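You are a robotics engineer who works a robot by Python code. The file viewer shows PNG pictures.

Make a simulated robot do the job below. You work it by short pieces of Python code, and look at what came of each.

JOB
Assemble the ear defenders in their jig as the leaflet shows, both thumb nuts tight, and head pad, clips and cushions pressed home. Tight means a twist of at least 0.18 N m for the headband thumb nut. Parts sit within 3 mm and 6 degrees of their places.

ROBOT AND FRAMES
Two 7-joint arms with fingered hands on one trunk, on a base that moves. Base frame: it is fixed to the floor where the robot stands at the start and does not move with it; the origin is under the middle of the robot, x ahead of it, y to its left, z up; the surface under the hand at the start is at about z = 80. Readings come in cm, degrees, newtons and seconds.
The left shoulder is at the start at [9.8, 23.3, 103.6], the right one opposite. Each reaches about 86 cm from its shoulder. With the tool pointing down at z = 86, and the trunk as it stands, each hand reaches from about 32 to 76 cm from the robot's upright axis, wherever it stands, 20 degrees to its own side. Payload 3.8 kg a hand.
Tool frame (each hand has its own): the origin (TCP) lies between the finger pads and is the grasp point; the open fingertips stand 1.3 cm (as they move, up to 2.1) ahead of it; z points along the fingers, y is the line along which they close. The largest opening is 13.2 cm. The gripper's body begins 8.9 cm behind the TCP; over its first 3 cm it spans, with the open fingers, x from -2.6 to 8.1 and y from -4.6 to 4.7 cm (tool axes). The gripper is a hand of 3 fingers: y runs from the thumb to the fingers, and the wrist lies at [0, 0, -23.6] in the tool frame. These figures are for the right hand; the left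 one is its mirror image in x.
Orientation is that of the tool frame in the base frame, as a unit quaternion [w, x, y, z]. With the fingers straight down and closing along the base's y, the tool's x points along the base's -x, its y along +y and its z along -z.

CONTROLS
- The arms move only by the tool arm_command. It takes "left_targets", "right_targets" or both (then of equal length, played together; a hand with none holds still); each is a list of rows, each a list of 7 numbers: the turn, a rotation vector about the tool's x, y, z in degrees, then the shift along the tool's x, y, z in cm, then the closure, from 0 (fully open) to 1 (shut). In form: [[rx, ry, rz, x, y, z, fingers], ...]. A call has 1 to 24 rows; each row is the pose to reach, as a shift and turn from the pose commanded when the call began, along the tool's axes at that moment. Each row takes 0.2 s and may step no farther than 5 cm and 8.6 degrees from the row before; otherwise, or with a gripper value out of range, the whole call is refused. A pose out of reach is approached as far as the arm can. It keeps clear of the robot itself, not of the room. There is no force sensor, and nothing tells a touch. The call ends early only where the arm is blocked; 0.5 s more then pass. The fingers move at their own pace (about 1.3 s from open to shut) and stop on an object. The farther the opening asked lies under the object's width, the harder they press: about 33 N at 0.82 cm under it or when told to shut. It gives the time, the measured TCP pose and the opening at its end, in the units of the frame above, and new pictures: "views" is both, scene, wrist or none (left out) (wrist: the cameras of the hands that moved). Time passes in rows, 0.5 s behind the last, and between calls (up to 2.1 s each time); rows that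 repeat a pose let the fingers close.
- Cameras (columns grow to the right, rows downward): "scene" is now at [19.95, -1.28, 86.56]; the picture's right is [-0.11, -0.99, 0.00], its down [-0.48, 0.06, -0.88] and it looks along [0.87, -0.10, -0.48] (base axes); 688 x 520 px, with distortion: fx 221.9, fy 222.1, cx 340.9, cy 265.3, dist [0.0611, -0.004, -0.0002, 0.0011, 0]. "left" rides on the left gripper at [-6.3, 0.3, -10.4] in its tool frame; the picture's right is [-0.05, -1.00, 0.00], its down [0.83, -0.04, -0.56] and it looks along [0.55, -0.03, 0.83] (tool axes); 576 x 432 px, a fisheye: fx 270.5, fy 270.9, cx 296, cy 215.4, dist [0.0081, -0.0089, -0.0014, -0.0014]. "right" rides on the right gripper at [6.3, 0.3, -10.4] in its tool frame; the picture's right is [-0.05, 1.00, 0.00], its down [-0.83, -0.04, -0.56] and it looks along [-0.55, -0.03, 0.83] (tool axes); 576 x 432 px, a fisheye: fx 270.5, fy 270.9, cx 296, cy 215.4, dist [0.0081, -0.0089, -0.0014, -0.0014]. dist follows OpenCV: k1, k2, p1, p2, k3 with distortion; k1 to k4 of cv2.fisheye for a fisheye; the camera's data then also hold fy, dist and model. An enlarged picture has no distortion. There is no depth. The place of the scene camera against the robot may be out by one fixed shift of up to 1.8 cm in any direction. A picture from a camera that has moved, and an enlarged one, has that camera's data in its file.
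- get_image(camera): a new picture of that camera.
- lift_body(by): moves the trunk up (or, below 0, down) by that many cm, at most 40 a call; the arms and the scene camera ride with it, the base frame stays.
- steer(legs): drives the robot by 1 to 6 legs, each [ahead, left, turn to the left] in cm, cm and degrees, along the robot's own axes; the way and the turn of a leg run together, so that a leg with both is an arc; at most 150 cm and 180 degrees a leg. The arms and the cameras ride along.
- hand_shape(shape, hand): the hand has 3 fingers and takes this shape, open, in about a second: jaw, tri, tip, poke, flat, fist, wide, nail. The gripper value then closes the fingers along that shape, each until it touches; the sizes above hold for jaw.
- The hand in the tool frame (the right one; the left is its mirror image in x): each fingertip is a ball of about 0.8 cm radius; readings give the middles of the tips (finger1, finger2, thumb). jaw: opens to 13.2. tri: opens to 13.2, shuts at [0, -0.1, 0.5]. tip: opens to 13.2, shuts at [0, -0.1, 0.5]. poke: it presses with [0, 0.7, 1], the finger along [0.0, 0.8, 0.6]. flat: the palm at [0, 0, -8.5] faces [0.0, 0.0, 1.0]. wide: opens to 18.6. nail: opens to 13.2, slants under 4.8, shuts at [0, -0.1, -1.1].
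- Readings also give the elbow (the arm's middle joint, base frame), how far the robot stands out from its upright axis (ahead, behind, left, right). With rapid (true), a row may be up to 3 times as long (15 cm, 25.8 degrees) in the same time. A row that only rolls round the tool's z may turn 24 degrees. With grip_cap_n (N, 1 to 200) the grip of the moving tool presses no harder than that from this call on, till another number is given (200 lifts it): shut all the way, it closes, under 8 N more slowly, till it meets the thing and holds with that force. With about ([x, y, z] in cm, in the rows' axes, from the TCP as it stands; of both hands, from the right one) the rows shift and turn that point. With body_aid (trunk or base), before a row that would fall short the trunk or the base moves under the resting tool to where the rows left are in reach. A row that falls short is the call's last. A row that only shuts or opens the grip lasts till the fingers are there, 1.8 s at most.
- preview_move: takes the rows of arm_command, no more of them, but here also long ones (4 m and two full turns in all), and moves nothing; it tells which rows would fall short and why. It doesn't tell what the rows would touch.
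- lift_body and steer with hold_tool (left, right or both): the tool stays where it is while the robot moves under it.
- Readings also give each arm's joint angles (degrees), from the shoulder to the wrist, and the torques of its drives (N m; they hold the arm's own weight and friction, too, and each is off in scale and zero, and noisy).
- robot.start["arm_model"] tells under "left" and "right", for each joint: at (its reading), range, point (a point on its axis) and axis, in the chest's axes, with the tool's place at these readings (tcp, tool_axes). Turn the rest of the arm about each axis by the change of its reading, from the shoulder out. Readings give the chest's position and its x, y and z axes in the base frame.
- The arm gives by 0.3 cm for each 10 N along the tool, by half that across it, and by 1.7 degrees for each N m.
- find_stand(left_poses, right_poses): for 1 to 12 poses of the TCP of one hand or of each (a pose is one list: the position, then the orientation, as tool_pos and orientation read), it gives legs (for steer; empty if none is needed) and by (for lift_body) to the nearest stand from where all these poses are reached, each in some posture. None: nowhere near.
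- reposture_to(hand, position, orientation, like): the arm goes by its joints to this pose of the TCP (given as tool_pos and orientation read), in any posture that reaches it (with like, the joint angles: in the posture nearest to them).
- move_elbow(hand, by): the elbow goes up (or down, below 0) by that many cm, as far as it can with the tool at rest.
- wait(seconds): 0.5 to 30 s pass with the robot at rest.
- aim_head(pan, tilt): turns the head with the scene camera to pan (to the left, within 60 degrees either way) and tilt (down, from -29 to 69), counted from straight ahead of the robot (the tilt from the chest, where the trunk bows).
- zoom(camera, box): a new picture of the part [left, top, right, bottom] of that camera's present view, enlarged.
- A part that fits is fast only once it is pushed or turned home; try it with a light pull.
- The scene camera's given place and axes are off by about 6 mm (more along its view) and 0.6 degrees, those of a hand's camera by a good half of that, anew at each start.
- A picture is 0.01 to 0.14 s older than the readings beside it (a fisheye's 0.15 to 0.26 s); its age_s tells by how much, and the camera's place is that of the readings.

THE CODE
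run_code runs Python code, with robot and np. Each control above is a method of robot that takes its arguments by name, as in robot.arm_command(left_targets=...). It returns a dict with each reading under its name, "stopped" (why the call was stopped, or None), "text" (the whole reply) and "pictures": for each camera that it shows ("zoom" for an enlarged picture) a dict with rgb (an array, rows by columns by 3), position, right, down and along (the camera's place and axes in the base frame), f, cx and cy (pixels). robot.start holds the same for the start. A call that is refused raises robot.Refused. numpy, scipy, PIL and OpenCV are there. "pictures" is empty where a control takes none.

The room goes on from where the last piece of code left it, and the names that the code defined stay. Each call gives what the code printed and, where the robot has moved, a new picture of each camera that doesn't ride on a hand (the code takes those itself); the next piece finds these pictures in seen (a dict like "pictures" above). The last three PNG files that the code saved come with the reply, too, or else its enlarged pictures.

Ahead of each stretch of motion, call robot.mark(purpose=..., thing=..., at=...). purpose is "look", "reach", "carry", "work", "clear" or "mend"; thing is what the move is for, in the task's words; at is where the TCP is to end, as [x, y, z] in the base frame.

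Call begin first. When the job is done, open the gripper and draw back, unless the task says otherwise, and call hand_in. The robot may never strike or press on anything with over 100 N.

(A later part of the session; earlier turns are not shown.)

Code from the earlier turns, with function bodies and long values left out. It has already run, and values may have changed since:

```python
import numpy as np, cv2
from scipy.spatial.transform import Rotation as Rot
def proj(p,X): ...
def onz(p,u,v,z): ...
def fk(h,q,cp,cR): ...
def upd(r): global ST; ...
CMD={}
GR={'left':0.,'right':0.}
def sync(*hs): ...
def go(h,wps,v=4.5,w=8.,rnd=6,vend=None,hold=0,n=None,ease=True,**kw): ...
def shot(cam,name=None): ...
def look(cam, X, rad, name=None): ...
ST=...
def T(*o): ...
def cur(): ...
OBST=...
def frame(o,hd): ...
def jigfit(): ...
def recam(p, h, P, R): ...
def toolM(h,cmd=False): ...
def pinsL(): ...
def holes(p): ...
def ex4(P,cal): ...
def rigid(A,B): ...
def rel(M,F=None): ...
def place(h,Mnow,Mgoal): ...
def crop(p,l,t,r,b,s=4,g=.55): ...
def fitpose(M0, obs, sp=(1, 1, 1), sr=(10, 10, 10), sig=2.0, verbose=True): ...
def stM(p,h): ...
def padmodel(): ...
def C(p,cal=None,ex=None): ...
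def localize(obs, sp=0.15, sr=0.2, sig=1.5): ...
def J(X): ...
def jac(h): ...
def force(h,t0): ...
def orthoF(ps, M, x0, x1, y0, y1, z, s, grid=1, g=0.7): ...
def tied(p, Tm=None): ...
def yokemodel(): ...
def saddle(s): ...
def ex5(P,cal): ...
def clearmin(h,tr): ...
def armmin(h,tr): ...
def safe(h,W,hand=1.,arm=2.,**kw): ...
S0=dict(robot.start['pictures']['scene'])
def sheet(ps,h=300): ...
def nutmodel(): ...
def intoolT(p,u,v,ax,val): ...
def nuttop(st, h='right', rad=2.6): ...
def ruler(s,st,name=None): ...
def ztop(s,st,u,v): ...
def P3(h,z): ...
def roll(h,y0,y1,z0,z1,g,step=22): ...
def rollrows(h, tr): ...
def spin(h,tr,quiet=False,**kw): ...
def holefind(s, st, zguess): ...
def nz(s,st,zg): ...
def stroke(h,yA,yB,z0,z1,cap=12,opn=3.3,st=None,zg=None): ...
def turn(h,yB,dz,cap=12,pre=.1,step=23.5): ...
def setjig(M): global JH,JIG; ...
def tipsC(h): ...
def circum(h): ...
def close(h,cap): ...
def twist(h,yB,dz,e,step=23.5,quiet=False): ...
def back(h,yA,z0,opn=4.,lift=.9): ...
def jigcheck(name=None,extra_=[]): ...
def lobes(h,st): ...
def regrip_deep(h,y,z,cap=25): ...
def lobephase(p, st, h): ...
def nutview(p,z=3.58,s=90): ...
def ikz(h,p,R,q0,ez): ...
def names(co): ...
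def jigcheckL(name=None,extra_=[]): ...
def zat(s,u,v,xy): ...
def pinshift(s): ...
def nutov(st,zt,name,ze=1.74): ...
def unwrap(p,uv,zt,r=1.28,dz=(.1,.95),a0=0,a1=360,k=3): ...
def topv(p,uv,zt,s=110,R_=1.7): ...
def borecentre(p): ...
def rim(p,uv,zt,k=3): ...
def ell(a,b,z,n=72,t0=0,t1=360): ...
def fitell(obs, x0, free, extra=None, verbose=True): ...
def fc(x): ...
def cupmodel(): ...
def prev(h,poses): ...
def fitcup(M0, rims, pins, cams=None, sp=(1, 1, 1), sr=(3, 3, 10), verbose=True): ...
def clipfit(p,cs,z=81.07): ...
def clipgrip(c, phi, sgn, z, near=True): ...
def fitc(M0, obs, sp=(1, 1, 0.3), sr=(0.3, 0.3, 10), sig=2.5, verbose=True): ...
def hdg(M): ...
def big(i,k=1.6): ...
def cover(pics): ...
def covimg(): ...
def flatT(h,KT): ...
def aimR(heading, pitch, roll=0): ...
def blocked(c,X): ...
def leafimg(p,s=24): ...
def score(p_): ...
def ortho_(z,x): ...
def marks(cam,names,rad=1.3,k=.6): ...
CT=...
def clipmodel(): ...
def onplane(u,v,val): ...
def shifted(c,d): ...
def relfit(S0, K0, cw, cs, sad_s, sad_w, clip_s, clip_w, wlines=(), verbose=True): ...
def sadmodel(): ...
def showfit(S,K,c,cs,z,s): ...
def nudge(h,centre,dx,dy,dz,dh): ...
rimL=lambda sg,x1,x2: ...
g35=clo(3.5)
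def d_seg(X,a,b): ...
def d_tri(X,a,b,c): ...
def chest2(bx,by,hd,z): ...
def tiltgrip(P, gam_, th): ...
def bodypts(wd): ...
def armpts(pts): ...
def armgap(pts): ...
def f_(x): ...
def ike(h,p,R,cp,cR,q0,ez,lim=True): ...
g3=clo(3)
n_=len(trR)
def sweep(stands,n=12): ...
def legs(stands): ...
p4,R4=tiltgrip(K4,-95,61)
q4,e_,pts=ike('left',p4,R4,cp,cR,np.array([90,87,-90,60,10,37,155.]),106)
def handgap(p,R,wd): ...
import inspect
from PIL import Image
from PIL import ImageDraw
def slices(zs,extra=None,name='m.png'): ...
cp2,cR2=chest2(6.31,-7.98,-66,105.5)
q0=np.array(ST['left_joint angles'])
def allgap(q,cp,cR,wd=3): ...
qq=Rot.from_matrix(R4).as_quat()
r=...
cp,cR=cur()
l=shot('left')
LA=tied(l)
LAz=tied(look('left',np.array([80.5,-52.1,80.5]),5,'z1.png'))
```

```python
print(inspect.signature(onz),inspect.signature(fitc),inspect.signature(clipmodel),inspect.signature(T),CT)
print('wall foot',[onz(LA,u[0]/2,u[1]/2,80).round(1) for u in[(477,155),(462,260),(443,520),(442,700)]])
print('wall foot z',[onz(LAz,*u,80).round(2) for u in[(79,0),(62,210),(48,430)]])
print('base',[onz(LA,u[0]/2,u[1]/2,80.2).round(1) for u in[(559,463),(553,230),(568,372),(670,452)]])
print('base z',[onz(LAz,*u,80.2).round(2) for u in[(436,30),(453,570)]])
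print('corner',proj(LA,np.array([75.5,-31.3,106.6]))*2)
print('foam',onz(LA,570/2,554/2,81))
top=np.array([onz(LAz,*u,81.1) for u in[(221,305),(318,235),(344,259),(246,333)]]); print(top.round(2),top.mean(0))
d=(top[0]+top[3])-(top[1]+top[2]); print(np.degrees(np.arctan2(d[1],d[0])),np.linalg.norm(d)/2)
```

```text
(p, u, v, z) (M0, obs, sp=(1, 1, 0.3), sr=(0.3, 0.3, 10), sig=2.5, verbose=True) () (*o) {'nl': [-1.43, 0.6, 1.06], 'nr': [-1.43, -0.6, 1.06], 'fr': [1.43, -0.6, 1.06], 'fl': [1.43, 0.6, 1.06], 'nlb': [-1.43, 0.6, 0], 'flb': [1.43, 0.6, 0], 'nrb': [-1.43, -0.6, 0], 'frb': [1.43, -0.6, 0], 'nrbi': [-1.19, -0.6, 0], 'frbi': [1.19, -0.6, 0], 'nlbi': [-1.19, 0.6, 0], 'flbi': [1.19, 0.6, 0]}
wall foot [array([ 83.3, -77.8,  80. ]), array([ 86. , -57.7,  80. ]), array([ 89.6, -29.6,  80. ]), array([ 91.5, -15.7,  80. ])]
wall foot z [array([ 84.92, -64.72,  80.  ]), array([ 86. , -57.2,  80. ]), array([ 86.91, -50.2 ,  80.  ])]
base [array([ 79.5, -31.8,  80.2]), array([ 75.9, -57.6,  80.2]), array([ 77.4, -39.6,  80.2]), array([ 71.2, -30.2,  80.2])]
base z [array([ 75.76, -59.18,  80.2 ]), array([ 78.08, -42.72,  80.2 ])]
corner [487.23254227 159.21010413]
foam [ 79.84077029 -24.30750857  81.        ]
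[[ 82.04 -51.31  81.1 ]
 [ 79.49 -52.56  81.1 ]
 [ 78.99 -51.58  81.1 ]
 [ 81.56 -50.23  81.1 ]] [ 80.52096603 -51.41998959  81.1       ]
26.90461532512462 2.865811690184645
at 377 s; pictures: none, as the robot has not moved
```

```python
print(OBST['back'](np.array([[86.,-57.2,82],[86.91,-50.2,82],[89.6,-29.6,82]])))
r=upd(robot.lift_body(by=-6.5)); sync('left','right')
print(r['stopped'],ST['left_tool_pos'],ST['left_joint angles'],ST['left_elbow'],ST['chest position'],ST['chest axes'],ST['right_elbow'],ST['right_tool_pos'])
cp,cR=cur(); print(allgap(np.array(ST['left_joint angles']),cp,cR))
l=shot('left'); Image.fromarray(l['rgb']).resize((1152,864)).save('l.png')
```

```text
[0.8674921  0.89128069 0.94939253]
None [73.99, -20.02, 100.51] [54.0, 146.3, -83.7, 97.6, 37.9, 64.4, 136.9] [50.48, 6.6, 126.96] [8.1, -12.42, 105.15] [[0.355, -0.8006, -0.4827], [0.9142, 0.4054, -0.0001], [0.1957, -0.4413, 0.8758]] [-24.05, -55.5, 110.33] [3.01, -53.71, 98.76]
(array([ 73.88649958, -20.11329505, 100.61130359]), array([ 50.53103627,   6.60317213, 127.09843654]), {'Lleaf': 7.6, 'Rleaf': 8.2, 'tube': 6.1, 'rods': 7.6})
at 378 s; pictures: scene, l.png
```

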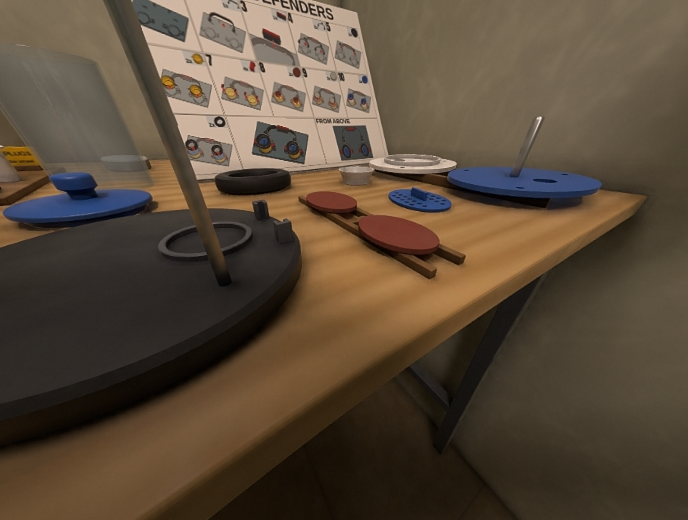

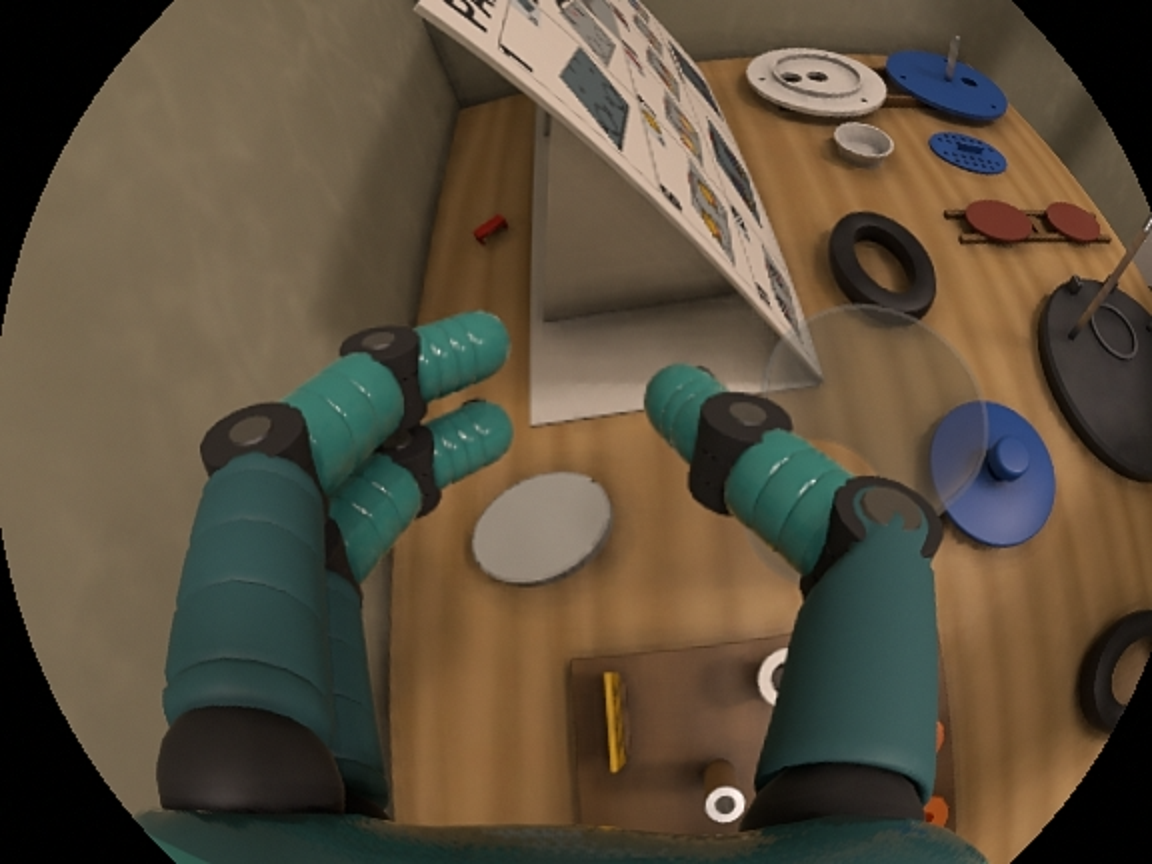

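```python
LB=tied(l); LBz=tied(look('left',np.array([80.5,-51.6,80.5]),5,'z1.png'))
cp,cR=cur(); q0=np.array(ST['left_joint angles'])
def swivels(p,R,q0,wd=3,step=2,lo=100,hi=130):
    out=[]; 
    for sg in(1,-1):
        q=q0.copy(); ez0=fk('left',ike('left',p,R,cp,cR,q,fk('left',q,cp,cR)[2][3][2])[0],cp,cR)[2][3][2]
        for ez in np.arange(round(ez0),hi if sg>0 else lo,sg*step):
            q_,e,pts=ike('left',p,R,cp,cR,q,ez)
            if e>.05 or abs(pts[3][2]-ez)>.4: break
            q=q_; out.append((ez,q.round(0).tolist(),pts[3].round(0).tolist(),{k:v for k,v in allgap(q,cp,cR,wd)[2].items() if v<5}))
    return sorted({o[0]:o for o in out}.values())
qs=q0
for p in [(74,-20,100.5),(78.3,-24,99.7),(80.3,-30,97.7),(81.5,-36,95),(81.2,-41,92.7),(81,-45.5,89.7)]:
    print(p); sw=swivels(np.array(p,float),R4,qs)
    for o in sw: print('   ',o)
    qs=np.array(sw[len(sw)//2][1])
```

```text
(74, -20, 100.5)
    (np.int64(117), [103.0, 146.0, -96.0, 97.0, -6.0, 56.0, 169.0], [51.0, 16.0, 117.0], {})
    (np.int64(119), [95.0, 146.0, -95.0, 97.0, 2.0, 56.0, 163.0], [51.0, 15.0, 119.0], {})
    (np.int64(121), [87.0, 145.0, -92.0, 97.0, 10.0, 57.0, 157.0], [51.0, 14.0, 121.0], {})
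    (np.int64(123), [78.0, 145.0, -90.0, 97.0, 18.0, 58.0, 151.0], [50.0, 12.0, 123.0], {})
    (np.int64(125), [67.0, 145.0, -87.0, 97.0, 27.0, 60.0, 144.0], [51.0, 10.0, 125.0], {})
    (np.int64(127), [54.0, 146.0, -84.0, 97.0, 38.0, 65.0, 136.0], [51.0, 7.0, 127.0], {})
(78.3, -24, 99.7)
    (np.int64(115), [109.0, 136.0, -99.0, 87.0, -9.0, 56.0, 172.0], [55.0, 13.0, 115.0], {})
    (np.int64(117), [99.0, 135.0, -95.0, 87.0, -1.0, 56.0, 167.0], [55.0, 12.0, 117.0], {})
    (np.int64(119), [88.0, 135.0, -90.0, 87.0, 8.0, 56.0, 161.0], [55.0, 11.0, 119.0], {})
    (np.int64(121), [75.0, 135.0, -85.0, 87.0, 17.0, 57.0, 154.0], [55.0, 9.0, 121.0], {})
    (np.int64(123), [61.0, 136.0, -80.0, 87.0, 28.0, 60.0, 147.0], [55.0, 7.0, 123.0], {})
    (np.int64(125), [43.0, 138.0, -73.0, 87.0, 42.0, 65.0, 139.0], [54.0, 3.0, 125.0], {})
(80.3, -30, 97.7)
    (np.int64(115), [105.0, 126.0, -98.0, 82.0, -5.0, 52.0, 170.0], [58.0, 8.0, 115.0], {'back': 4.3, 'Rleaf': 4.6})
    (np.int64(117), [87.0, 126.0, -87.0, 82.0, 6.0, 52.0, 163.0], [58.0, 7.0, 117.0], {'back': 4.3, 'Rleaf': 4.6})
    (np.int64(119), [67.0, 126.0, -75.0, 82.0, 17.0, 53.0, 156.0], [58.0, 5.0, 119.0], {'back': 4.3, 'Rleaf': 4.6})
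    (np.int64(121), [47.0, 129.0, -64.0, 81.0, 30.0, 56.0, 149.0], [58.0, 3.0, 121.0], {'back': 4.3, 'Rleaf': 4.6})
    (np.int64(123), [25.0, 133.0, -55.0, 80.0, 46.0, 61.0, 140.0], [57.0, -1.0, 123.0], {'back': 4.3, 'Rleaf': 4.6})
(81.5, -36, 95)
    (np.int64(113), [123.0, 116.0, -115.0, 76.0, -7.0, 47.0, 171.0], [61.0, 4.0, 113.0], {'back': 2.3, 'Rleaf': 1.9})
    (np.int64(115), [72.0, 116.0, -71.0, 76.0, 7.0, 47.0, 164.0], [61.0, 2.0, 115.0], {'back': 2.3, 'Rleaf': 1.9})
    (np.int64(117), [32.0, 119.0, -41.0, 74.0, 22.0, 49.0, 156.0], [60.0, 1.0, 117.0], {'back': 2.3, 'Rleaf': 1.9})
    (np.int64(119), [11.0, 125.0, -31.0, 73.0, 37.0, 53.0, 147.0], [60.0, -2.0, 119.0], {'back': 2.3, 'Rleaf': 1.9})
    (np.int64(121), [-8.0, 135.0, -31.0, 72.0, 60.0, 63.0, 137.0], [58.0, -7.0, 121.0], {'back': 2.3, 'Rleaf': 1.9})
(81.2, -41, 92.7)
    (np.int64(112), [66.0, 108.0, -61.0, 73.0, -1.0, 43.0, 169.0], [62.0, -0.0, 112.0], {'back': 2.0, 'Rleaf': 2.1, 'strut1': 2.8})
    (np.int64(114), [148.0, 107.0, -147.0, 72.0, 5.0, 43.0, 163.0], [62.0, -1.0, 114.0], {'back': 2.0, 'Rleaf': 2.1, 'strut1': 2.8})
(81, -45.5, 89.7)
    (np.int64(110), [87.0, 101.0, -82.0, 69.0, -1.0, 39.0, 168.0], [63.0, -4.0, 110.0], {'back': 1.6, 'Rleaf': 4.0, 'strut1': 1.6})
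    (np.int64(112), [114.0, 100.0, -115.0, 69.0, 10.0, 40.0, 160.0], [63.0, -5.0, 112.0], {'back': 1.6, 'Rleaf': 4.0, 'strut1': 1.6})
    (np.int64(114), [134.0, 97.0, -143.0, 68.0, 24.0, 42.0, 152.0], [63.0, -7.0, 114.0], {'back': 1.6, 'Rleaf': 4.0, 'strut1': 1.6})
at 378 s; pictures: z1.png
```

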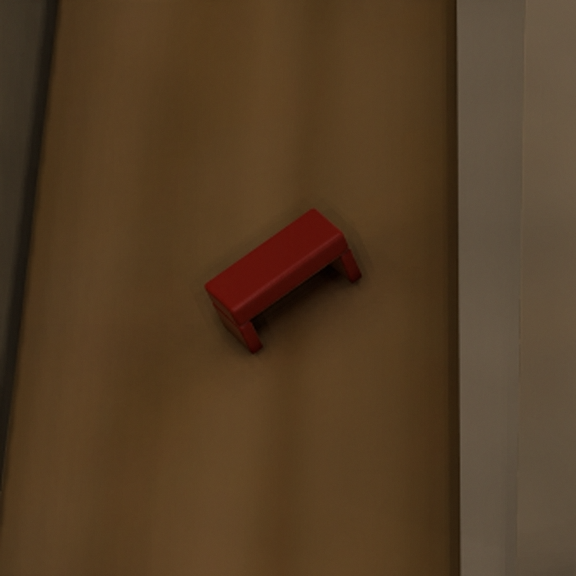

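```python
def rep():
    global cp,cR
    cp,cR=cur(); q=np.array(ST['left_joint angles']); print(ST['stopped'],ST['left_tool_pos'],'q',q.round(0),'elbow',ST['left_elbow'],'chest',ST['chest position'],allgap(q,cp,cR,ST['left_gripper_width'])[2])
r=upd(robot.move_elbow(hand='left',by=-9)); rep()
print(CMD['left'][0],GR)
go('left',[(np.array([78.3,-24,99.7]),R4,g3),(np.array([80.6,-31,97.3]),R4,g3)],v=3.,hold=1); rep()
```

```text
None [74.01, -20.04, 100.56] q [ 97. 146. -95.  98.   0.  56. 164.] elbow [50.51, 15.21, 118.85] chest [8.14, -12.33, 105.29] {'Lleaf': 7.5, 'Rleaf': 8.3, 'tube': 6.0, 'rods': 7.6}
[ 73.99 -20.02 100.51] {'left': 0.7727272727272727, 'right': 0.6818181818181818}
left [ 80.56 -31.06  97.46] yaw -111.3 z [-0.073 -0.872 -0.483] w 2.92 | off [-0.04 -0.06  0.16] [-0.12 -0.41 -0.05]
   q [85.4, 123.9, -85.4, 81.0, 6.5, 50.6, 162.7] tq [2.28, 9.41, 7.05, -3.0, 0.69, -0.1, -0.21] elb [58.92, 6.26, 116.87]
   t 381.4 base [6.31, -8.0, -66.0] chest [8.14, -12.32, 105.26] out [54.3, 28.0, 74.1, 54.3] stopped None
None [80.56, -31.06, 97.46] q [ 85. 124. -85.  81.   6.  51. 163.] elbow [58.92, 6.26, 116.87] chest [8.14, -12.32, 105.26] {'back': 3.9, 'Rleaf': 4.3, 'tube': 8.4, 'rods': 7.5}
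at 381 s; pictures: scene
```

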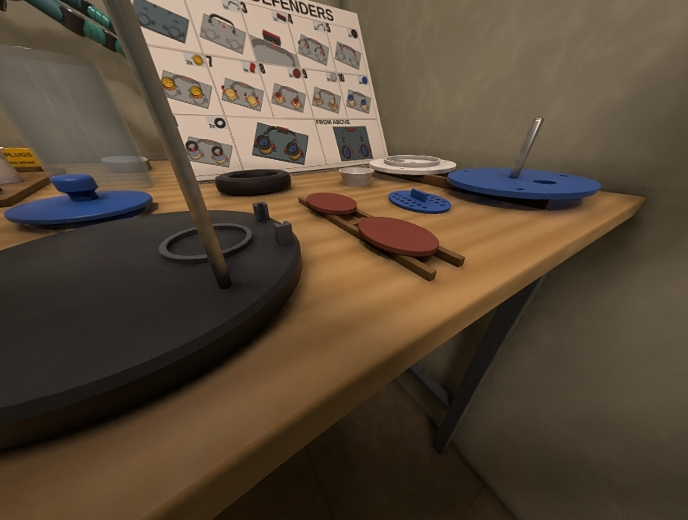

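```python
l=shot('left'); Image.fromarray(l['rgb']).resize((1152,864)).save('l.png'); LC=tied(l); LCz=tied(look('left',np.array([80.5,-51.6,80.5]),5,'z1.png'))
LCs=tied(look('left',np.array([77,-41,84]),9,'z2.png'))
```

```text
at 381 s; pictures: l.png, z1.png, z2.png
```

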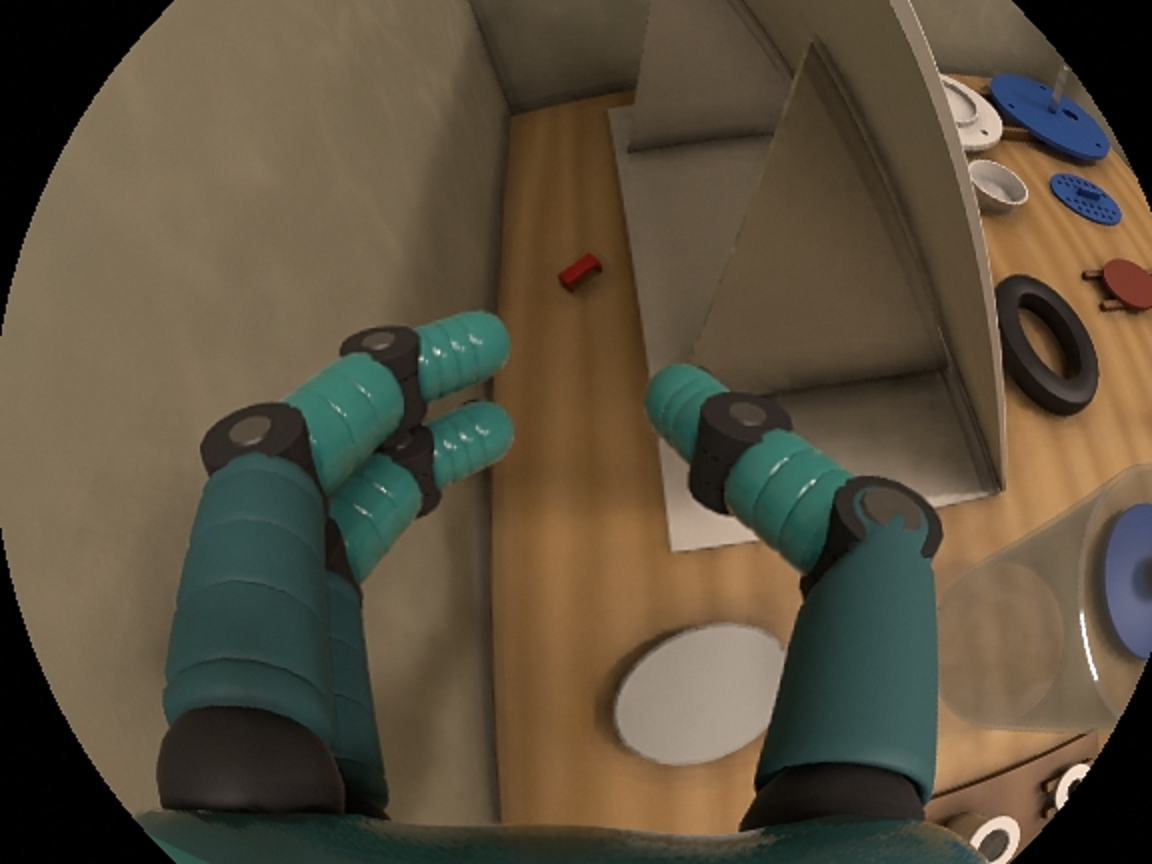

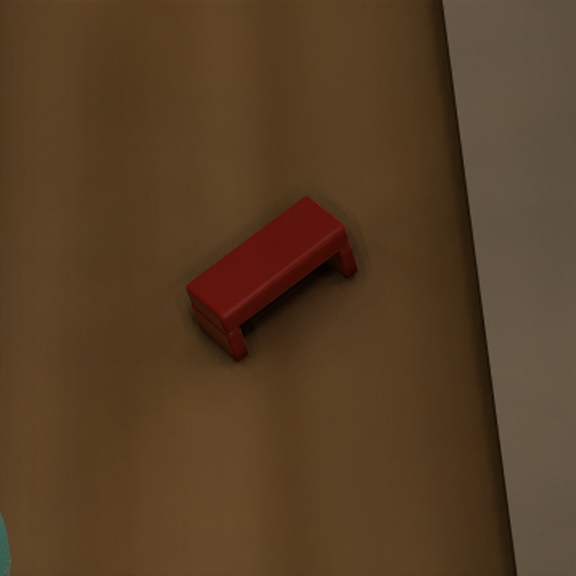

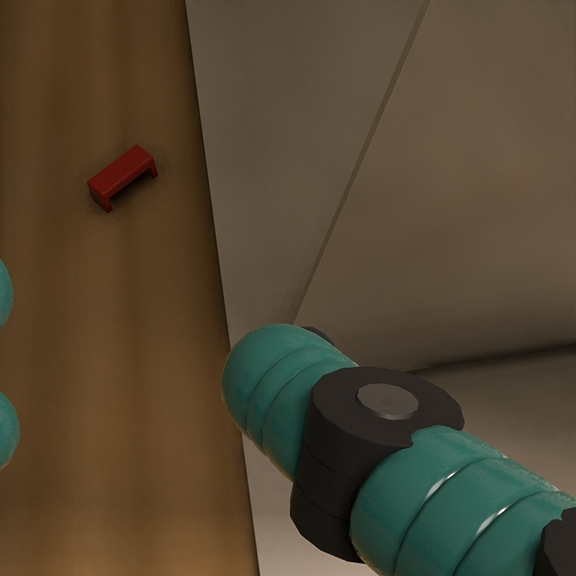

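```python
nm=['fr','nr','nl','fl','flb','nlb']
obs=[(c_,CT[n],uv) for c_,L in[(LCz,[(186,289),(307,196),(347,228),(224,322),(238,361),(357,271)]),(LBz,[(205,287),(314,208),(343,234),(233,314),(252,353),(362,276)]),(LAz,[(221,305),(318,235),(344,259),(246,333),(263,363),(358,293)])] for n,uv in zip(nm,L)]
for o in (obs,obs[:6]):
    M4=fitc(frame([80.5,-51.5,80],27),o,sp=(1,1,.6)); print(M4 if not isinstance(M4,np.ndarray) else (M4[:3,3],hdg(M4[:3,0])))
print('wall foot',[onz(LC,u[0]/2,u[1]/2,80).round(1) for u in[(511,115),(501,250),(491,500),(494,700)]])
print('base',[onz(LC,u[0]/2,u[1]/2,80.2).round(1) for u in[(671,551),(608,110),(632,270)]])
# strut edge: rays cut with the strut's plane
def cut(p,u,v,P0,n):
    a=np.array(p['position']); b=onz(p,u,v,70); d=b-a; return a+d*((P0-a)@n)/(d@n)
n_=np.array([np.sin(np.radians(7.5)),np.cos(np.radians(7.5)),0])
S0=onz(LB,545/2,320/2,80.3); print('strut foot',S0)
for u in[(694,358),(735,245),(812,40)]:
    X=cut(LC,u[0]/2,u[1]/2,S0,n_); print(X.round(1),OBST['strut1'](X[None]))
for u in[(545,320),(548,200),(551,118)]:
    X=cut(LB,u[0]/2,u[1]/2,S0,n_); print(X.round(1),OBST['strut1'](X[None]))
print(bodypts(4.2).round(1))
```

```text
fit [ 0.3   0.89  0.79  0.05 -0.22  0.39] +- [0.03 0.09 0.08 0.29 0.29 0.6 ] res [8.  9.1 8.  4.2 2.  8.1 6.7 3.2 4.7 6.7 7.5 3.7 3.7 0.3 3.7 2.9 3.7 2.7] -> [ 80.36 -50.57  80.79] hd 27.4
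Traceback (most recent call last):
  File "code271", line 4, in <module>
    M4=fitc(frame([80.5,-51.5,80],27),o,sp=(1,1,.6)); print(M4 if not isinstance(M4,np.ndarray) else (M4[:3,3],hdg(M4[:3,0])))
                                                                                                               ~~~^^^^^^^^^^
  File "code194", line 12, in hdg
    def hdg(M): return float(np.degrees(np.arctan2(M[1,0],M[0,0])))
                                                   ~^^^^^
IndexError: too many indices for array: array is 1-dimensional, but 2 were indexed
at 381 s; pictures: none, as the robot has not moved
```

```python
for o in (obs[:6],obs[6:12],obs[12:]):
    M4=fitc(frame([80.5,-51.5,80],27),o,sp=(2,2,.05))
print('wall foot',[onz(LC,u[0]/2,u[1]/2,80).round(1) for u in[(511,115),(501,250),(491,500),(494,700)]])
print('base',[onz(LC,u[0]/2,u[1]/2,80.2).round(1) for u in[(671,551),(608,110),(632,270)]])
def cut(p,u,v,P0,n):
    a=np.array(p['position']); b=onz(p,u,v,70); d=b-a; return a+d*((P0-a)@n)/(d@n)
n_=np.array([np.sin(np.radians(7.5)),np.cos(np.radians(7.5)),0])
S0=onz(LB,545/2,320/2,80.3); print('strut foot',S0)
for u in[(694,358),(735,245),(812,40)]:
    X=cut(LC,u[0]/2,u[1]/2,S0,n_); print(X.round(1),OBST['strut1'](X[None]))
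for u in[(545,320),(548,200),(551,118)]:
    X=cut(LB,u[0]/2,u[1]/2,S0,n_); print(X.round(1),OBST['strut1'](X[None]))
print(bodypts(4.2).round(1))
for nm_,c_ in(('A',LA),('B',LB),('C',LC)): print(nm_,onz(c_,*{'A':(559/2,463/2),'B':(531/2,426/2),'C':(671/2,551/2)}[nm_],80.2).round(2))
```

```text
fit [ 0.05  0.28 -0.01  0.01 -0.05  0.28] +- [0.03 0.05 0.05 0.3  0.29 0.86] res [2.1 1.1 0.9 1.  1.9 2. ] -> [ 80.41 -51.22  79.99] hd 27.3
fit [-0.06 -0.19 -0.    0.02  0.   -0.33] +- [0.03 0.07 0.05 0.3  0.3  1.09] res [1.6 0.2 1.5 0.4 0.8 1. ] -> [ 80.53 -51.7   80.  ] hd 26.7
fit [ 0.05  0.02 -0.    0.02  0.01 -0.52] +- [0.03 0.06 0.05 0.3  0.3  1.15] res [1.2 1.1 2.  1.1 0.6 1. ] -> [ 80.53 -51.46  80.  ] hd 26.5
wall foot [array([ 83.1, -77.7,  80. ]), array([ 85.9, -56.7,  80. ]), array([ 88.6, -36.9,  80. ]), array([ 90.1, -25.8,  80. ])]
base [array([ 79.5, -31.5,  80.2]), array([ 73.8, -72.5,  80.2]), array([ 77. , -50.5,  80.2])]
strut foot [ 77.3415187  -39.89065957  80.3       ]
[ 75.8 -39.7  84.3] [0.10510961]
[ 73.8 -39.4  91.9] [0.09785287]
[ 71.2 -39.1 100.4] [0.12304433]
[ 77.3 -39.9  80.3] [0.11211218]
[ 74.2 -39.5  91.1] [0.10584175]
[ 72.7 -39.3  96.5] [0.10756093]
[[ -2.1   3.7   0.5]
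 [ -2.1   5.2  -1.3]
 [ -2.1   5.9  -5. ]
 [ -1.3   2.9   1.3]
 [  2.1   3.7   0.5]
 [  2.1   5.2  -1.3]
 [  2.1   5.9  -5. ]
 [  1.3   2.9   1.3]
 [ -1.1  -3.7   0.5]
 [ -1.1  -5.2  -1.3]
 [ -1.1  -5.9  -5. ]
 [ -0.7  -2.9   1.3]
 [  1.1  -3.7   0.5]
 [  1.1  -5.2  -1.3]
 [  1.1  -5.9  -5. ]
 [  0.7  -2.9   1.3]
 [ -2.8  -4.7  -8.9]
 [ -2.8  -4.7 -11.5]
 [ -2.8   0.   -8.9]
 [ -2.8   0.  -11.5]
 [ -2.8   0.  -14. ]
 [ -2.8   4.7  -8.9]
 [ -2.8   4.7 -11.5]
 [  0.   -4.7  -8.9]
 [  0.   -4.7 -11.5]
 [  0.    0.   -8.9]
 [  0.    0.  -11.5]
 [  0.    0.  -14. ]
 [  0.    4.7  -8.9]
 [  0.    4.7 -11.5]
 [  2.8  -4.7  -8.9]
 [  2.8  -4.7 -11.5]
 [  2.8   0.   -8.9]
 [  2.8   0.  -11.5]
 [  2.8   0.  -14. ]
 [  2.8   4.7  -8.9]
 [  2.8   4.7 -11.5]
 [ -5.   -2.7  -8.9]
 [ -5.   -2.7 -11. ]
 [ -5.   -2.7 -13.5]
 [ -5.    0.   -8.9]
 [ -5.    0.  -11. ]
 [ -5.    0.  -13.5]
 [ -5.    2.7  -8.9]
 [ -5.    2.7 -11. ]
 [ -5.    2.7 -13.5]
 [ -8.1  -2.7  -8.9]
 [ -8.1  -2.7 -11. ]
 [ -8.1  -2.7 -13.5]
 [ -8.1   0.   -8.9]
 [ -8.1   0.  -11. ]
 [ -8.1   0.  -13.5]
 [ -8.1   2.7  -8.9]
 [ -8.1   2.7 -11. ]
 [ -8.1   2.7 -13.5]
 [  3.    0.  -14. ]
 [  2.6   2.2 -14. ]
 [  1.5   3.8 -14. ]
 [  0.    4.4 -14. ]
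 [ -1.5   3.8 -14. ]
 [ -2.6   2.2 -14. ]
 [ -3.    0.  -14. ]
 [ -2.6  -2.2 -14. ]
 [ -1.5  -3.8 -14. ]
 [ -0.   -4.4 -14. ]
 [  1.5  -3.8 -14. ]
 [  2.6  -2.2 -14. ]
 [  3.6   0.  -17. ]
 [  3.1   1.8 -17. ]
 [  1.8   3.1 -17. ]
 [  0.    3.6 -17. ]
 [ -1.8   3.1 -17. ]
 [ -3.1   1.8 -17. ]
 [ -3.6   0.  -17. ]
 [ -3.1  -1.8 -17. ]
 [ -1.8  -3.1 -17. ]
 [ -0.   -3.6 -17. ]
 [  1.8  -3.1 -17. ]
 [  3.1  -1.8 -17. ]
 [  3.8   0.  -20. ]
 [  3.3   1.9 -20. ]
 [  1.9   3.3 -20. ]
 [  0.    3.8 -20. ]
 [ -1.9   3.3 -20. ]
 [ -3.3   1.9 -20. ]
 [ -3.8   0.  -20. ]
 [ -3.3  -1.9 -20. ]
 [ -1.9  -3.3 -20. ]
 [ -0.   -3.8 -20. ]
 [  1.9  -3.3 -20. ]
 [  3.3  -1.9 -20. ]
 [  4.8   0.  -23.6]
 [  4.2   2.4 -23.6]
 [  2.4   4.2 -23.6]
 [  0.    4.8 -23.6]
 [ -2.4   4.2 -23.6]
 [ -4.2   2.4 -23.6]
 [ -4.8   0.  -23.6]
 [ -4.2  -2.4 -23.6]
 [ -2.4  -4.2 -23.6]
 [ -0.   -4.8 -23.6]
 [  2.4  -4.2 -23.6]
 [  4.2  -2.4 -23.6]
 [  4.8   0.  -26. ]
 [  4.2   2.4 -26. ]
 [  2.4   4.2 -26. ]
 [  0.    4.8 -26. ]
 [ -2.4   4.2 -26. ]
 [ -4.2   2.4 -26. ]
 [ -4.8   0.  -26. ]
 [ -4.2  -2.4 -26. ]
 [ -2.4  -4.2 -26. ]
 [ -0.   -4.8 -26. ]
 [  2.4  -4.2 -26. ]
 [  4.2  -2.4 -26. ]]
A [ 79.54 -31.75  80.2 ]
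B [ 79.63 -31.57  80.2 ]
C [ 79.47 -31.48  80.2 ]
at 381 s; pictures: none, as the robot has not moved
```

```python
K4=np.array([80.42,-51.3,81.0])
for gm,th in [(-95,61),(-97,61),(-97,58),(-95,58),(-93,58),(-95,55),(-97,55),(-99,58)]:
    p,R=tiltgrip(K4,gm,th); print(gm,th,p.round(2))
    for ez in(105,107,109):
        q,e,pts=ike('left',p,R,cp,cR,q4,ez); print('    ',round(e,2),q.round(0),pts[3].round(0),{k:v for k,v in allgap(q,cp,cR,4.2)[2].items() if v<5})
```

```text
-95 61 [ 80.26 -51.2   81.71]
     0.0 [ 86.  87. -86.  58.   6.  36. 160.] [ 64. -10. 105.] {'back': 1.3, 'Rleaf': 3.7, 'tube': 2.2, 'strut1': 0.9}
     0.0 [  99.   86. -107.   58.   23.   38.  150.] [ 64. -12. 107.] {'back': 1.3, 'Rleaf': 3.0, 'tube': 3.2, 'strut1': 0.9}
     0.0 [ 111.   83. -131.   58.   41.   42.  141.] [ 63. -14. 109.] {'back': 1.3, 'Rleaf': 2.0, 'tube': 3.8, 'strut1': 0.9}
-97 61 [ 80.27 -51.19  81.71]
     0.0 [ 88.  85. -90.  55.   9.  40. 158.] [ 64. -11. 105.] {'back': 1.1, 'Rleaf': 3.6, 'tube': 2.3, 'strut1': 1.2}
     0.0 [ 101.   84. -112.   55.   26.   42.  149.] [ 63. -13. 107.] {'back': 1.1, 'Rleaf': 2.8, 'tube': 3.2, 'strut1': 1.2}
     0.0 [ 113.   80. -138.   54.   46.   47.  140.] [ 63. -15. 109.] {'back': 1.1, 'Rleaf': 1.6, 'tube': 4.0, 'strut1': 1.2}
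-97 58 [ 80.26 -51.23  81.71]
     0.0 [ 87.  85. -86.  55.  -1.  40. 165.] [ 64. -11. 105.] {'back': 1.1, 'Rleaf': 3.1, 'tube': 2.7, 'strut1': 1.4}
     0.0 [ 100.   85. -107.   55.   15.   41.  156.] [ 63. -12. 107.] {'back': 1.1, 'Rleaf': 2.4, 'tube': 3.7, 'strut1': 1.4}
     0.0 [ 112.   82. -131.   55.   35.   44.  147.] [ 63. -15. 109.] {'back': 1.1, 'Rleaf': 1.4, 'tube': 4.6, 'strut1': 1.4}
-95 58 [ 80.26 -51.24  81.71]
     0.0 [ 85.  87. -82.  58.  -4.  36. 168.] [ 64. -10. 105.] {'back': 1.3, 'Rleaf': 3.2, 'tube': 2.6, 'strut1': 1.1}
     0.0 [  98.   86. -103.   58.   12.   37.  159.] [ 64. -11. 107.] {'back': 1.3, 'Rleaf': 2.6, 'tube': 3.6, 'strut1': 1.1}
     0.0 [ 110.   84. -126.   58.   30.   39.  149.] [ 63. -13. 109.] {'back': 1.3, 'Rleaf': 1.7, 'tube': 4.3, 'strut1': 1.1}
-93 58 [ 80.26 -51.24  81.71]
     0.0 [ 83.  87. -79.  61.  -7.  33. 171.] [ 64.  -9. 105.] {'back': 1.5, 'Rleaf': 3.0, 'tube': 2.6, 'strut1': 0.8}
     0.0 [ 96.  88. -99.  61.   9.  33. 161.] [ 64. -11. 107.] {'back': 1.5, 'Rleaf': 2.5, 'tube': 3.4, 'strut1': 0.8}
     0.0 [ 109.   86. -121.   61.   27.   35.  151.] [ 63. -13. 109.] {'back': 1.5, 'Rleaf': 1.9, 'tube': 4.0, 'strut1': 0.8}
-95 55 [ 80.26 -51.27  81.71]
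     0.02 [ 90.  86. -88.  58.  -7.  37. 172.] [ 64. -11. 106.] {'back': 1.3, 'Rleaf': 2.4, 'tube': 3.5, 'strut1': 1.3}
     0.0 [ 97.  86. -99.  58.   2.  37. 167.] [ 64. -11. 107.] {'back': 1.3, 'Rleaf': 2.1, 'tube': 4.0, 'strut1': 1.3}
     0.0 [ 109.   84. -121.   58.   19.   38.  157.] [ 63. -13. 109.] {'back': 1.3, 'Rleaf': 1.3, 'tube': 4.9, 'strut1': 1.3}
-97 55 [ 80.26 -51.27  81.71]
     0.0 [ 88.  85. -84.  55. -10.  40. 172.] [ 64. -11. 105.] {'back': 1.1, 'Rleaf': 2.5, 'tube': 3.2, 'strut1': 1.6}
     0.0 [  99.   85. -103.   55.    5.   40.  164.] [ 63. -12. 107.] {'back': 1.1, 'Rleaf': 1.9, 'tube': 4.1, 'strut1': 1.6}
     0.0 [ 111.   82. -126.   55.   24.   42.  154.] [ 63. -14. 109.] {'back': 1.1, 'Rleaf': 1.0, 'strut1': 1.6}
-99 58 [ 80.26 -51.22  81.71]
     0.0 [ 90.  84. -90.  52.   2.  43. 163.] [ 64. -12. 105.] {'back': 1.0, 'Rleaf': 2.9, 'tube': 2.8, 'strut1': 1.6}
     0.0 [ 102.   83. -113.   52.   19.   45.  154.] [ 63. -13. 107.] {'back': 1.0, 'Rleaf': 2.1, 'tube': 3.7, 'strut1': 1.6}
     0.0 [ 114.   78. -139.   51.   41.   49.  144.] [ 62. -16. 109.] {'back': 1.0, 'Rleaf': 0.9, 'tube': 4.7, 'strut1': 1.6}
at 381 s; pictures: none, as the robot has not moved
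```

```python
p4,R4=tiltgrip(K4,-96,59)
for p in [(81.5,-35.5,95.2),(81.4,-40,93.0),(81.1,-44.5,90.3),(80.7,-48,87.3),(80.4,-50.2,84)]:
    print(p,handgap(np.array(p),R4,3.))
go('left',[(np.array([81.5,-35.5,95.2]),R4,g3),(np.array([81.4,-39,93.5]),R4,g3)],v=2.,hold=1); rep()
```

```text
(81.5, -35.5, 95.2) {'back': 2.3, 'Rleaf': 1.8}
(81.4, -40, 93.0) {'back': 1.8, 'Rleaf': 2.1, 'strut1': 3.3}
(81.1, -44.5, 90.3) {'back': 1.5, 'Rleaf': 3.6, 'strut1': 1.9}
(80.7, -48, 87.3) {'back': 1.4, 'strut1': 2.0}
(80.4, -50.2, 84) {'back': 1.5, 'strut1': 1.5}
left [ 81.33 -39.05  93.57] yaw -112.1 z [-0.089 -0.856 -0.509] w 2.92 | off [-0.07 -0.05  0.07] [-0.44 -0.05 -0.02]
   q [83.3, 110.8, -78.7, 73.4, -1.8, 45.9, 169.4] tq [5.14, 10.15, 7.45, -2.63, 0.62, -0.14, -0.16] elb [62.14, 0.5, 113.38]
   t 383.2 base [6.31, -8.0, -66.0] chest [8.14, -12.32, 105.26] out [62.0, 28.0, 72.1, 54.3] stopped None
None [81.33, -39.05, 93.57] q [ 83. 111. -79.  73.  -2.  46. 169.] elbow [62.14, 0.5, 113.38] chest [8.14, -12.32, 105.26] {'back': 1.9, 'Rleaf': 1.9, 'rods': 7.5, 'strut1': 4.0}
at 383 s; pictures: scene
```

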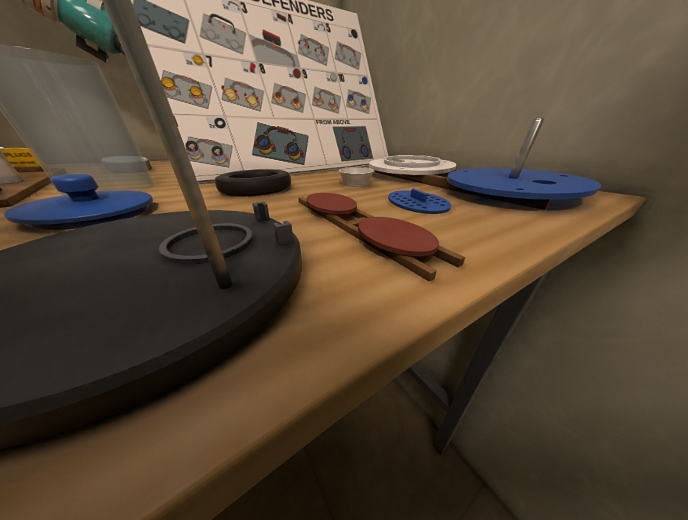

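```python
prev('left',[(np.array([81.1,-44.5,90.3]),R4,g3),(np.array([80.7,-48,87.3]),R4,g3),(np.array([80.4,-50.2,84]),R4,g3),(p4,R4,g3)])
go('left',[(np.array([81.1,-44.5,90.3]),R4,g3),(np.array([80.7,-48,87.3]),R4,g35)],v=1.8,hold=2); rep()
l=shot('left'); Image.fromarray(l['rgb']).resize((1152,864)).save('l.png'); LD=tied(l); LDz=tied(look('left',np.array([80.4,-51.3,80.5]),4,'z1.png'))
aim=look('scene',np.array([72,-26,97]),16,'z2.png')
```

```text
every row is in reach
left fingertips at the last pose, as now bent (base frame): [[82.0, -52.8, 83.1], [82.8, -51.8, 81.1], [78.0, -51.0, 81.0]]
left [ 80.63 -48.24  87.4 ] yaw -112.1 z [-0.089 -0.856 -0.509] w 3.3 | off [-0.07 -0.24  0.1 ] [-0.44 -0.05 -0.02]
   q [84.3, 94.9, -77.3, 64.4, -7.3, 39.5, 171.7] tq [8.26, 11.17, 7.17, -2.09, 0.45, -0.15, -0.13] elb [63.76, -6.35, 108.2]
   t 385.5 base [6.31, -8.0, -66.0] chest [8.15, -12.32, 105.26] out [70.1, 28.0, 67.8, 54.3] stopped None
None [80.63, -48.24, 87.4] q [ 84.  95. -77.  64.  -7.  40. 172.] elbow [63.76, -6.35, 108.2] chest [8.15, -12.32, 105.26] {'back': 1.4, 'Rleaf': 4.7, 'tube': 6.8, 'rods': 7.5, 'strut1': 2.0}
at 385 s; pictures: scene, l.png, z1.png, z2.png
```

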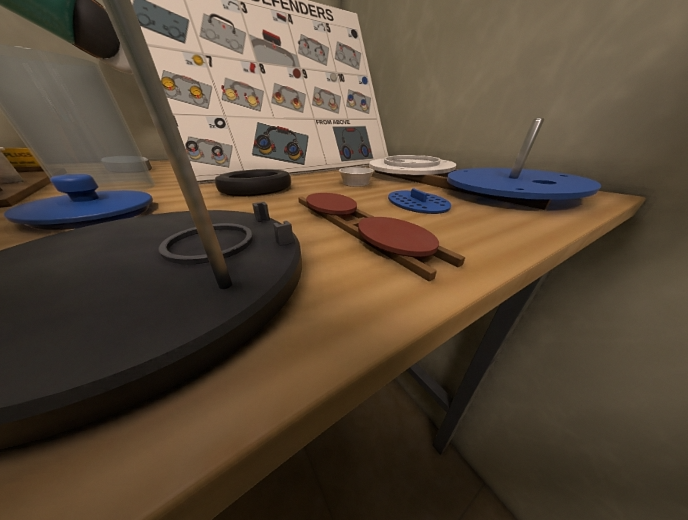

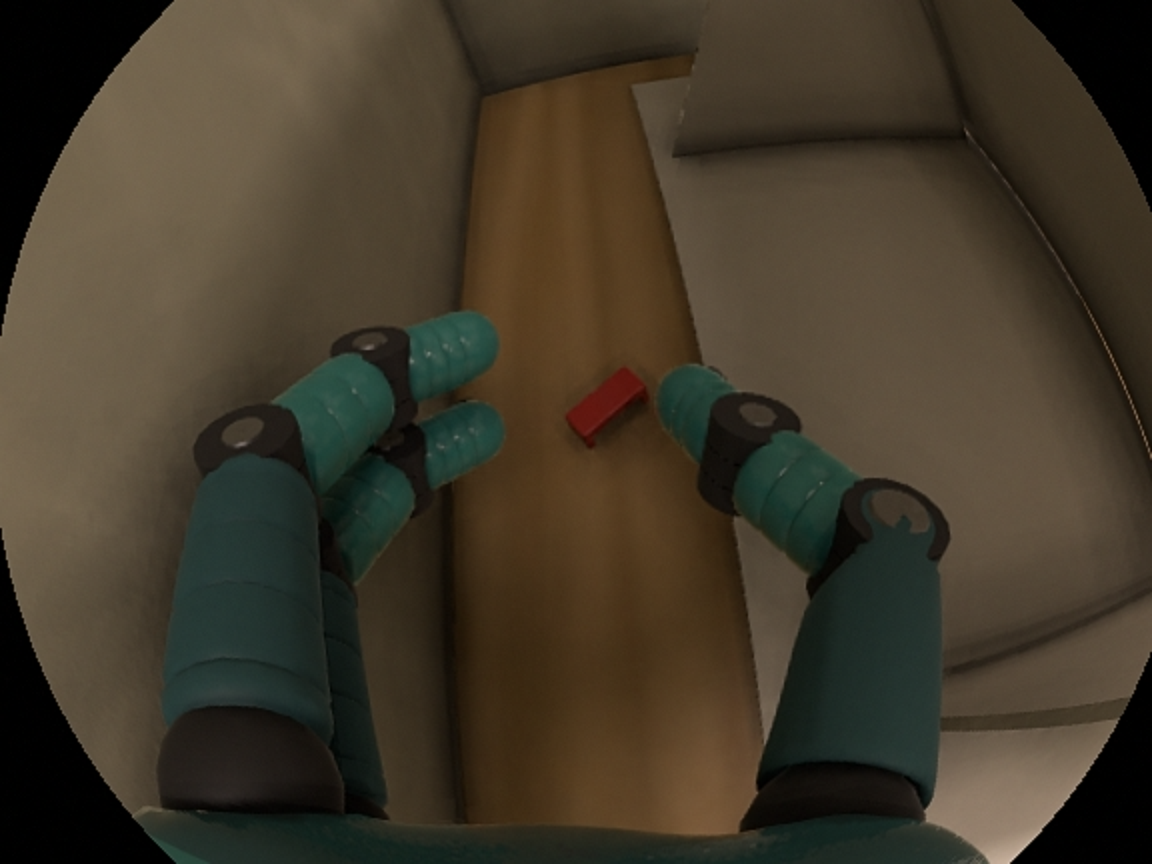

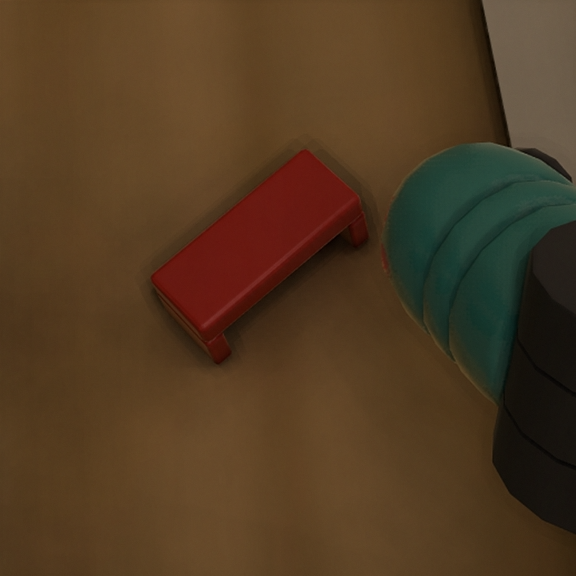

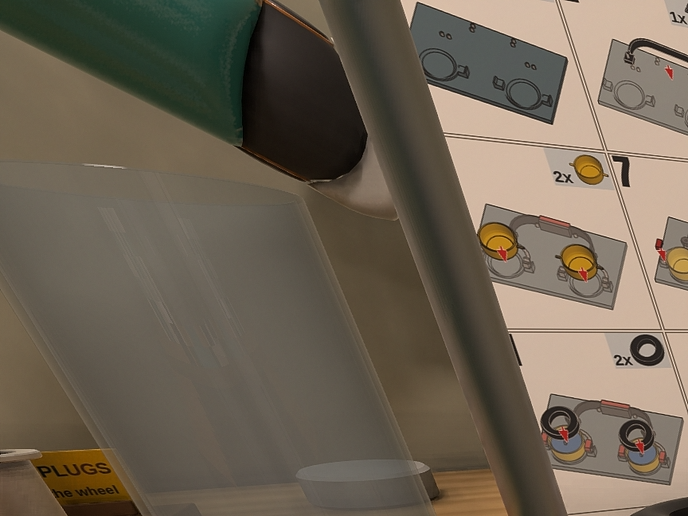

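```python
obsD=[(LDz,CT[n],uv) for n,uv in zip(nm,[(151,278),(305,148),(359,198),(203,331),(218,364),(369,240)])]
M4=fitc(frame([80.4,-51.3,80],27),obsD,sp=(1,1,.6)); M4=fitc(frame([80.4,-51.3,80],27),obsD+obs[:6],sp=(1,1,.6)); M4=fitc(frame([80.4,-51.3,80],27),obsD,sp=(1,1,.05))
q=np.array(ST['left_joint angles']); P,R,pts=fk('left',q,cp,cR); X,rad=armpts(pts)
im=Image.fromarray(aim['rgb']); d=ImageDraw.Draw(im); A_=C(aim) if 'f' in aim else aim
for x_,r_ in zip(X,rad):
    u=proj(A_,x_); rr=r_*aim['f']/((x_-aim['position'])@aim['along']); d.ellipse([u[0]-rr,u[1]-rr,u[0]+rr,u[1]+rr],outline=(255,255,0))
for a in np.linspace(0,2*np.pi,40):
    u=proj(A_,np.array([64.3+5.3*np.cos(a),-21.2+5.3*np.sin(a),93])); d.ellipse([u[0]-1,u[1]-1,u[0]+1,u[1]+1],fill=(255,0,0))
im.save('z2.png')
```

```text
fit [-0.1  -0.12 -0.33  0.08 -0.05 -0.59] +- [0.03 0.08 0.15 0.3  0.3  0.6 ] res [1.7 0.7 3.5 2.6 1.2 4. ] -> [ 80.37 -51.45  79.67] hd 26.4
fit [-0.05 -0.06 -0.18  0.08 -0.08 -0.29] +- [0.02 0.04 0.06 0.29 0.29 0.5 ] res [3.6 2.3 2.2 3.9 1.2 4.8 1.5 2.4 3.  1.6 1.8 3.5] -> [ 80.38 -51.37  79.82] hd 26.7
fit [-0.04  0.03 -0.03  0.07 -0.1  -0.48] +- [0.02 0.03 0.05 0.3  0.29 0.59] res [3.3 1.5 3.8 4.  0.8 4.7] -> [ 80.36 -51.29  79.97] hd 26.5
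Traceback (most recent call last):
  File "code276", line 6, in <module>
    u=proj(A_,x_); rr=r_*aim['f']/((x_-aim['position'])@aim['along']); d.ellipse([u[0]-rr,u[1]-rr,u[0]+rr,u[1]+rr],outline=(255,255,0))
                                                                       ~~~~~~~~~^^^^^^^^^^^^^^^^^^^^^^^^^^^^^^^^^^^^^^^^^^^^^^^^^^^^^^^
ValueError: x1 must be greater than or equal to x0
at 385 s; pictures: none, as the robot has not moved
```

```python
im=Image.fromarray(aim['rgb']); d=ImageDraw.Draw(im)
for x_,r_ in zip(X[4:],rad[4:]):
    u=proj(A_,x_); rr=abs(r_*aim['f']/((x_-np.array(aim['position']))@np.array(aim['along']))); d.ellipse([u[0]-rr,u[1]-rr,u[0]+rr,u[1]+rr],outline=(255,255,0))
for a in np.linspace(0,2*np.pi,40):
    u=proj(A_,np.array([64.3+5.3*np.cos(a),-21.2+5.3*np.sin(a),93])); d.ellipse([u[0]-1,u[1]-1,u[0]+1,u[1]+1],fill=(255,0,0))
im.resize((1032,780)).save('z2.png')
K4=np.array([80.37,-51.35,80.9]); p4,R4=tiltgrip(K4,-96,59)
for ez in(104,105,106,107,108):
    q,e,pts=ike('left',p4,R4,cp,cR,q4,ez); print('    ',round(e,2),q.round(0),pts[3].round(0),{k:v for k,v in allgap(q,cp,cR,4.2)[2].items() if v<5})
H=p4+bodypts(4.2)@R4.T; print(H[np.argsort(H[:,2])[:8]].round(1), bodypts(4.2)[np.argsort(H[:,2])[:8]].round(1))
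```

```text
0.0 [ 81.  86. -76.  57.  -7.  38. 168.] [ 64. -10. 104.] {'back': 1.2, 'Rleaf': 3.6, 'tube': 2.0, 'strut1': 1.1}
     0.0 [ 87.  86. -86.  57.   1.  38. 164.] [ 64. -11. 105.] {'back': 1.2, 'Rleaf': 3.3, 'tube': 2.5, 'strut1': 1.1}
     0.0 [ 93.  86. -96.  57.   9.  38. 159.] [ 64. -11. 106.] {'back': 1.2, 'Rleaf': 3.0, 'tube': 3.0, 'strut1': 1.1}
     0.0 [  99.   85. -107.   57.   17.   39.  155.] [ 64. -12. 107.] {'back': 1.2, 'Rleaf': 2.6, 'tube': 3.4, 'strut1': 1.1}
     0.0 [ 105.   84. -118.   57.   26.   40.  150.] [ 63. -13. 108.] {'back': 1.2, 'Rleaf': 2.1, 'tube': 3.9, 'strut1': 1.1}
[[ 77.  -50.3  79.6]
 [ 77.6 -51.4  79.7]
 [ 75.8 -48.4  80.1]
 [ 84.3 -51.6  80.5]
 [ 83.2 -52.5  80.6]
 [ 77.2 -52.   80.8]
 [ 76.3 -51.3  81.4]
 [ 85.9 -50.4  81.8]] [[ 1.1 -3.7  0.5]
 [ 0.7 -2.9  1.3]
 [ 1.1 -5.2 -1.3]
 [ 2.1  3.7  0.5]
 [ 1.3  2.9  1.3]
 [-0.7 -2.9  1.3]
 [-1.1 -3.7  0.5]
 [ 2.1  5.2 -1.3]]
at 385 s; pictures: z2.png
```

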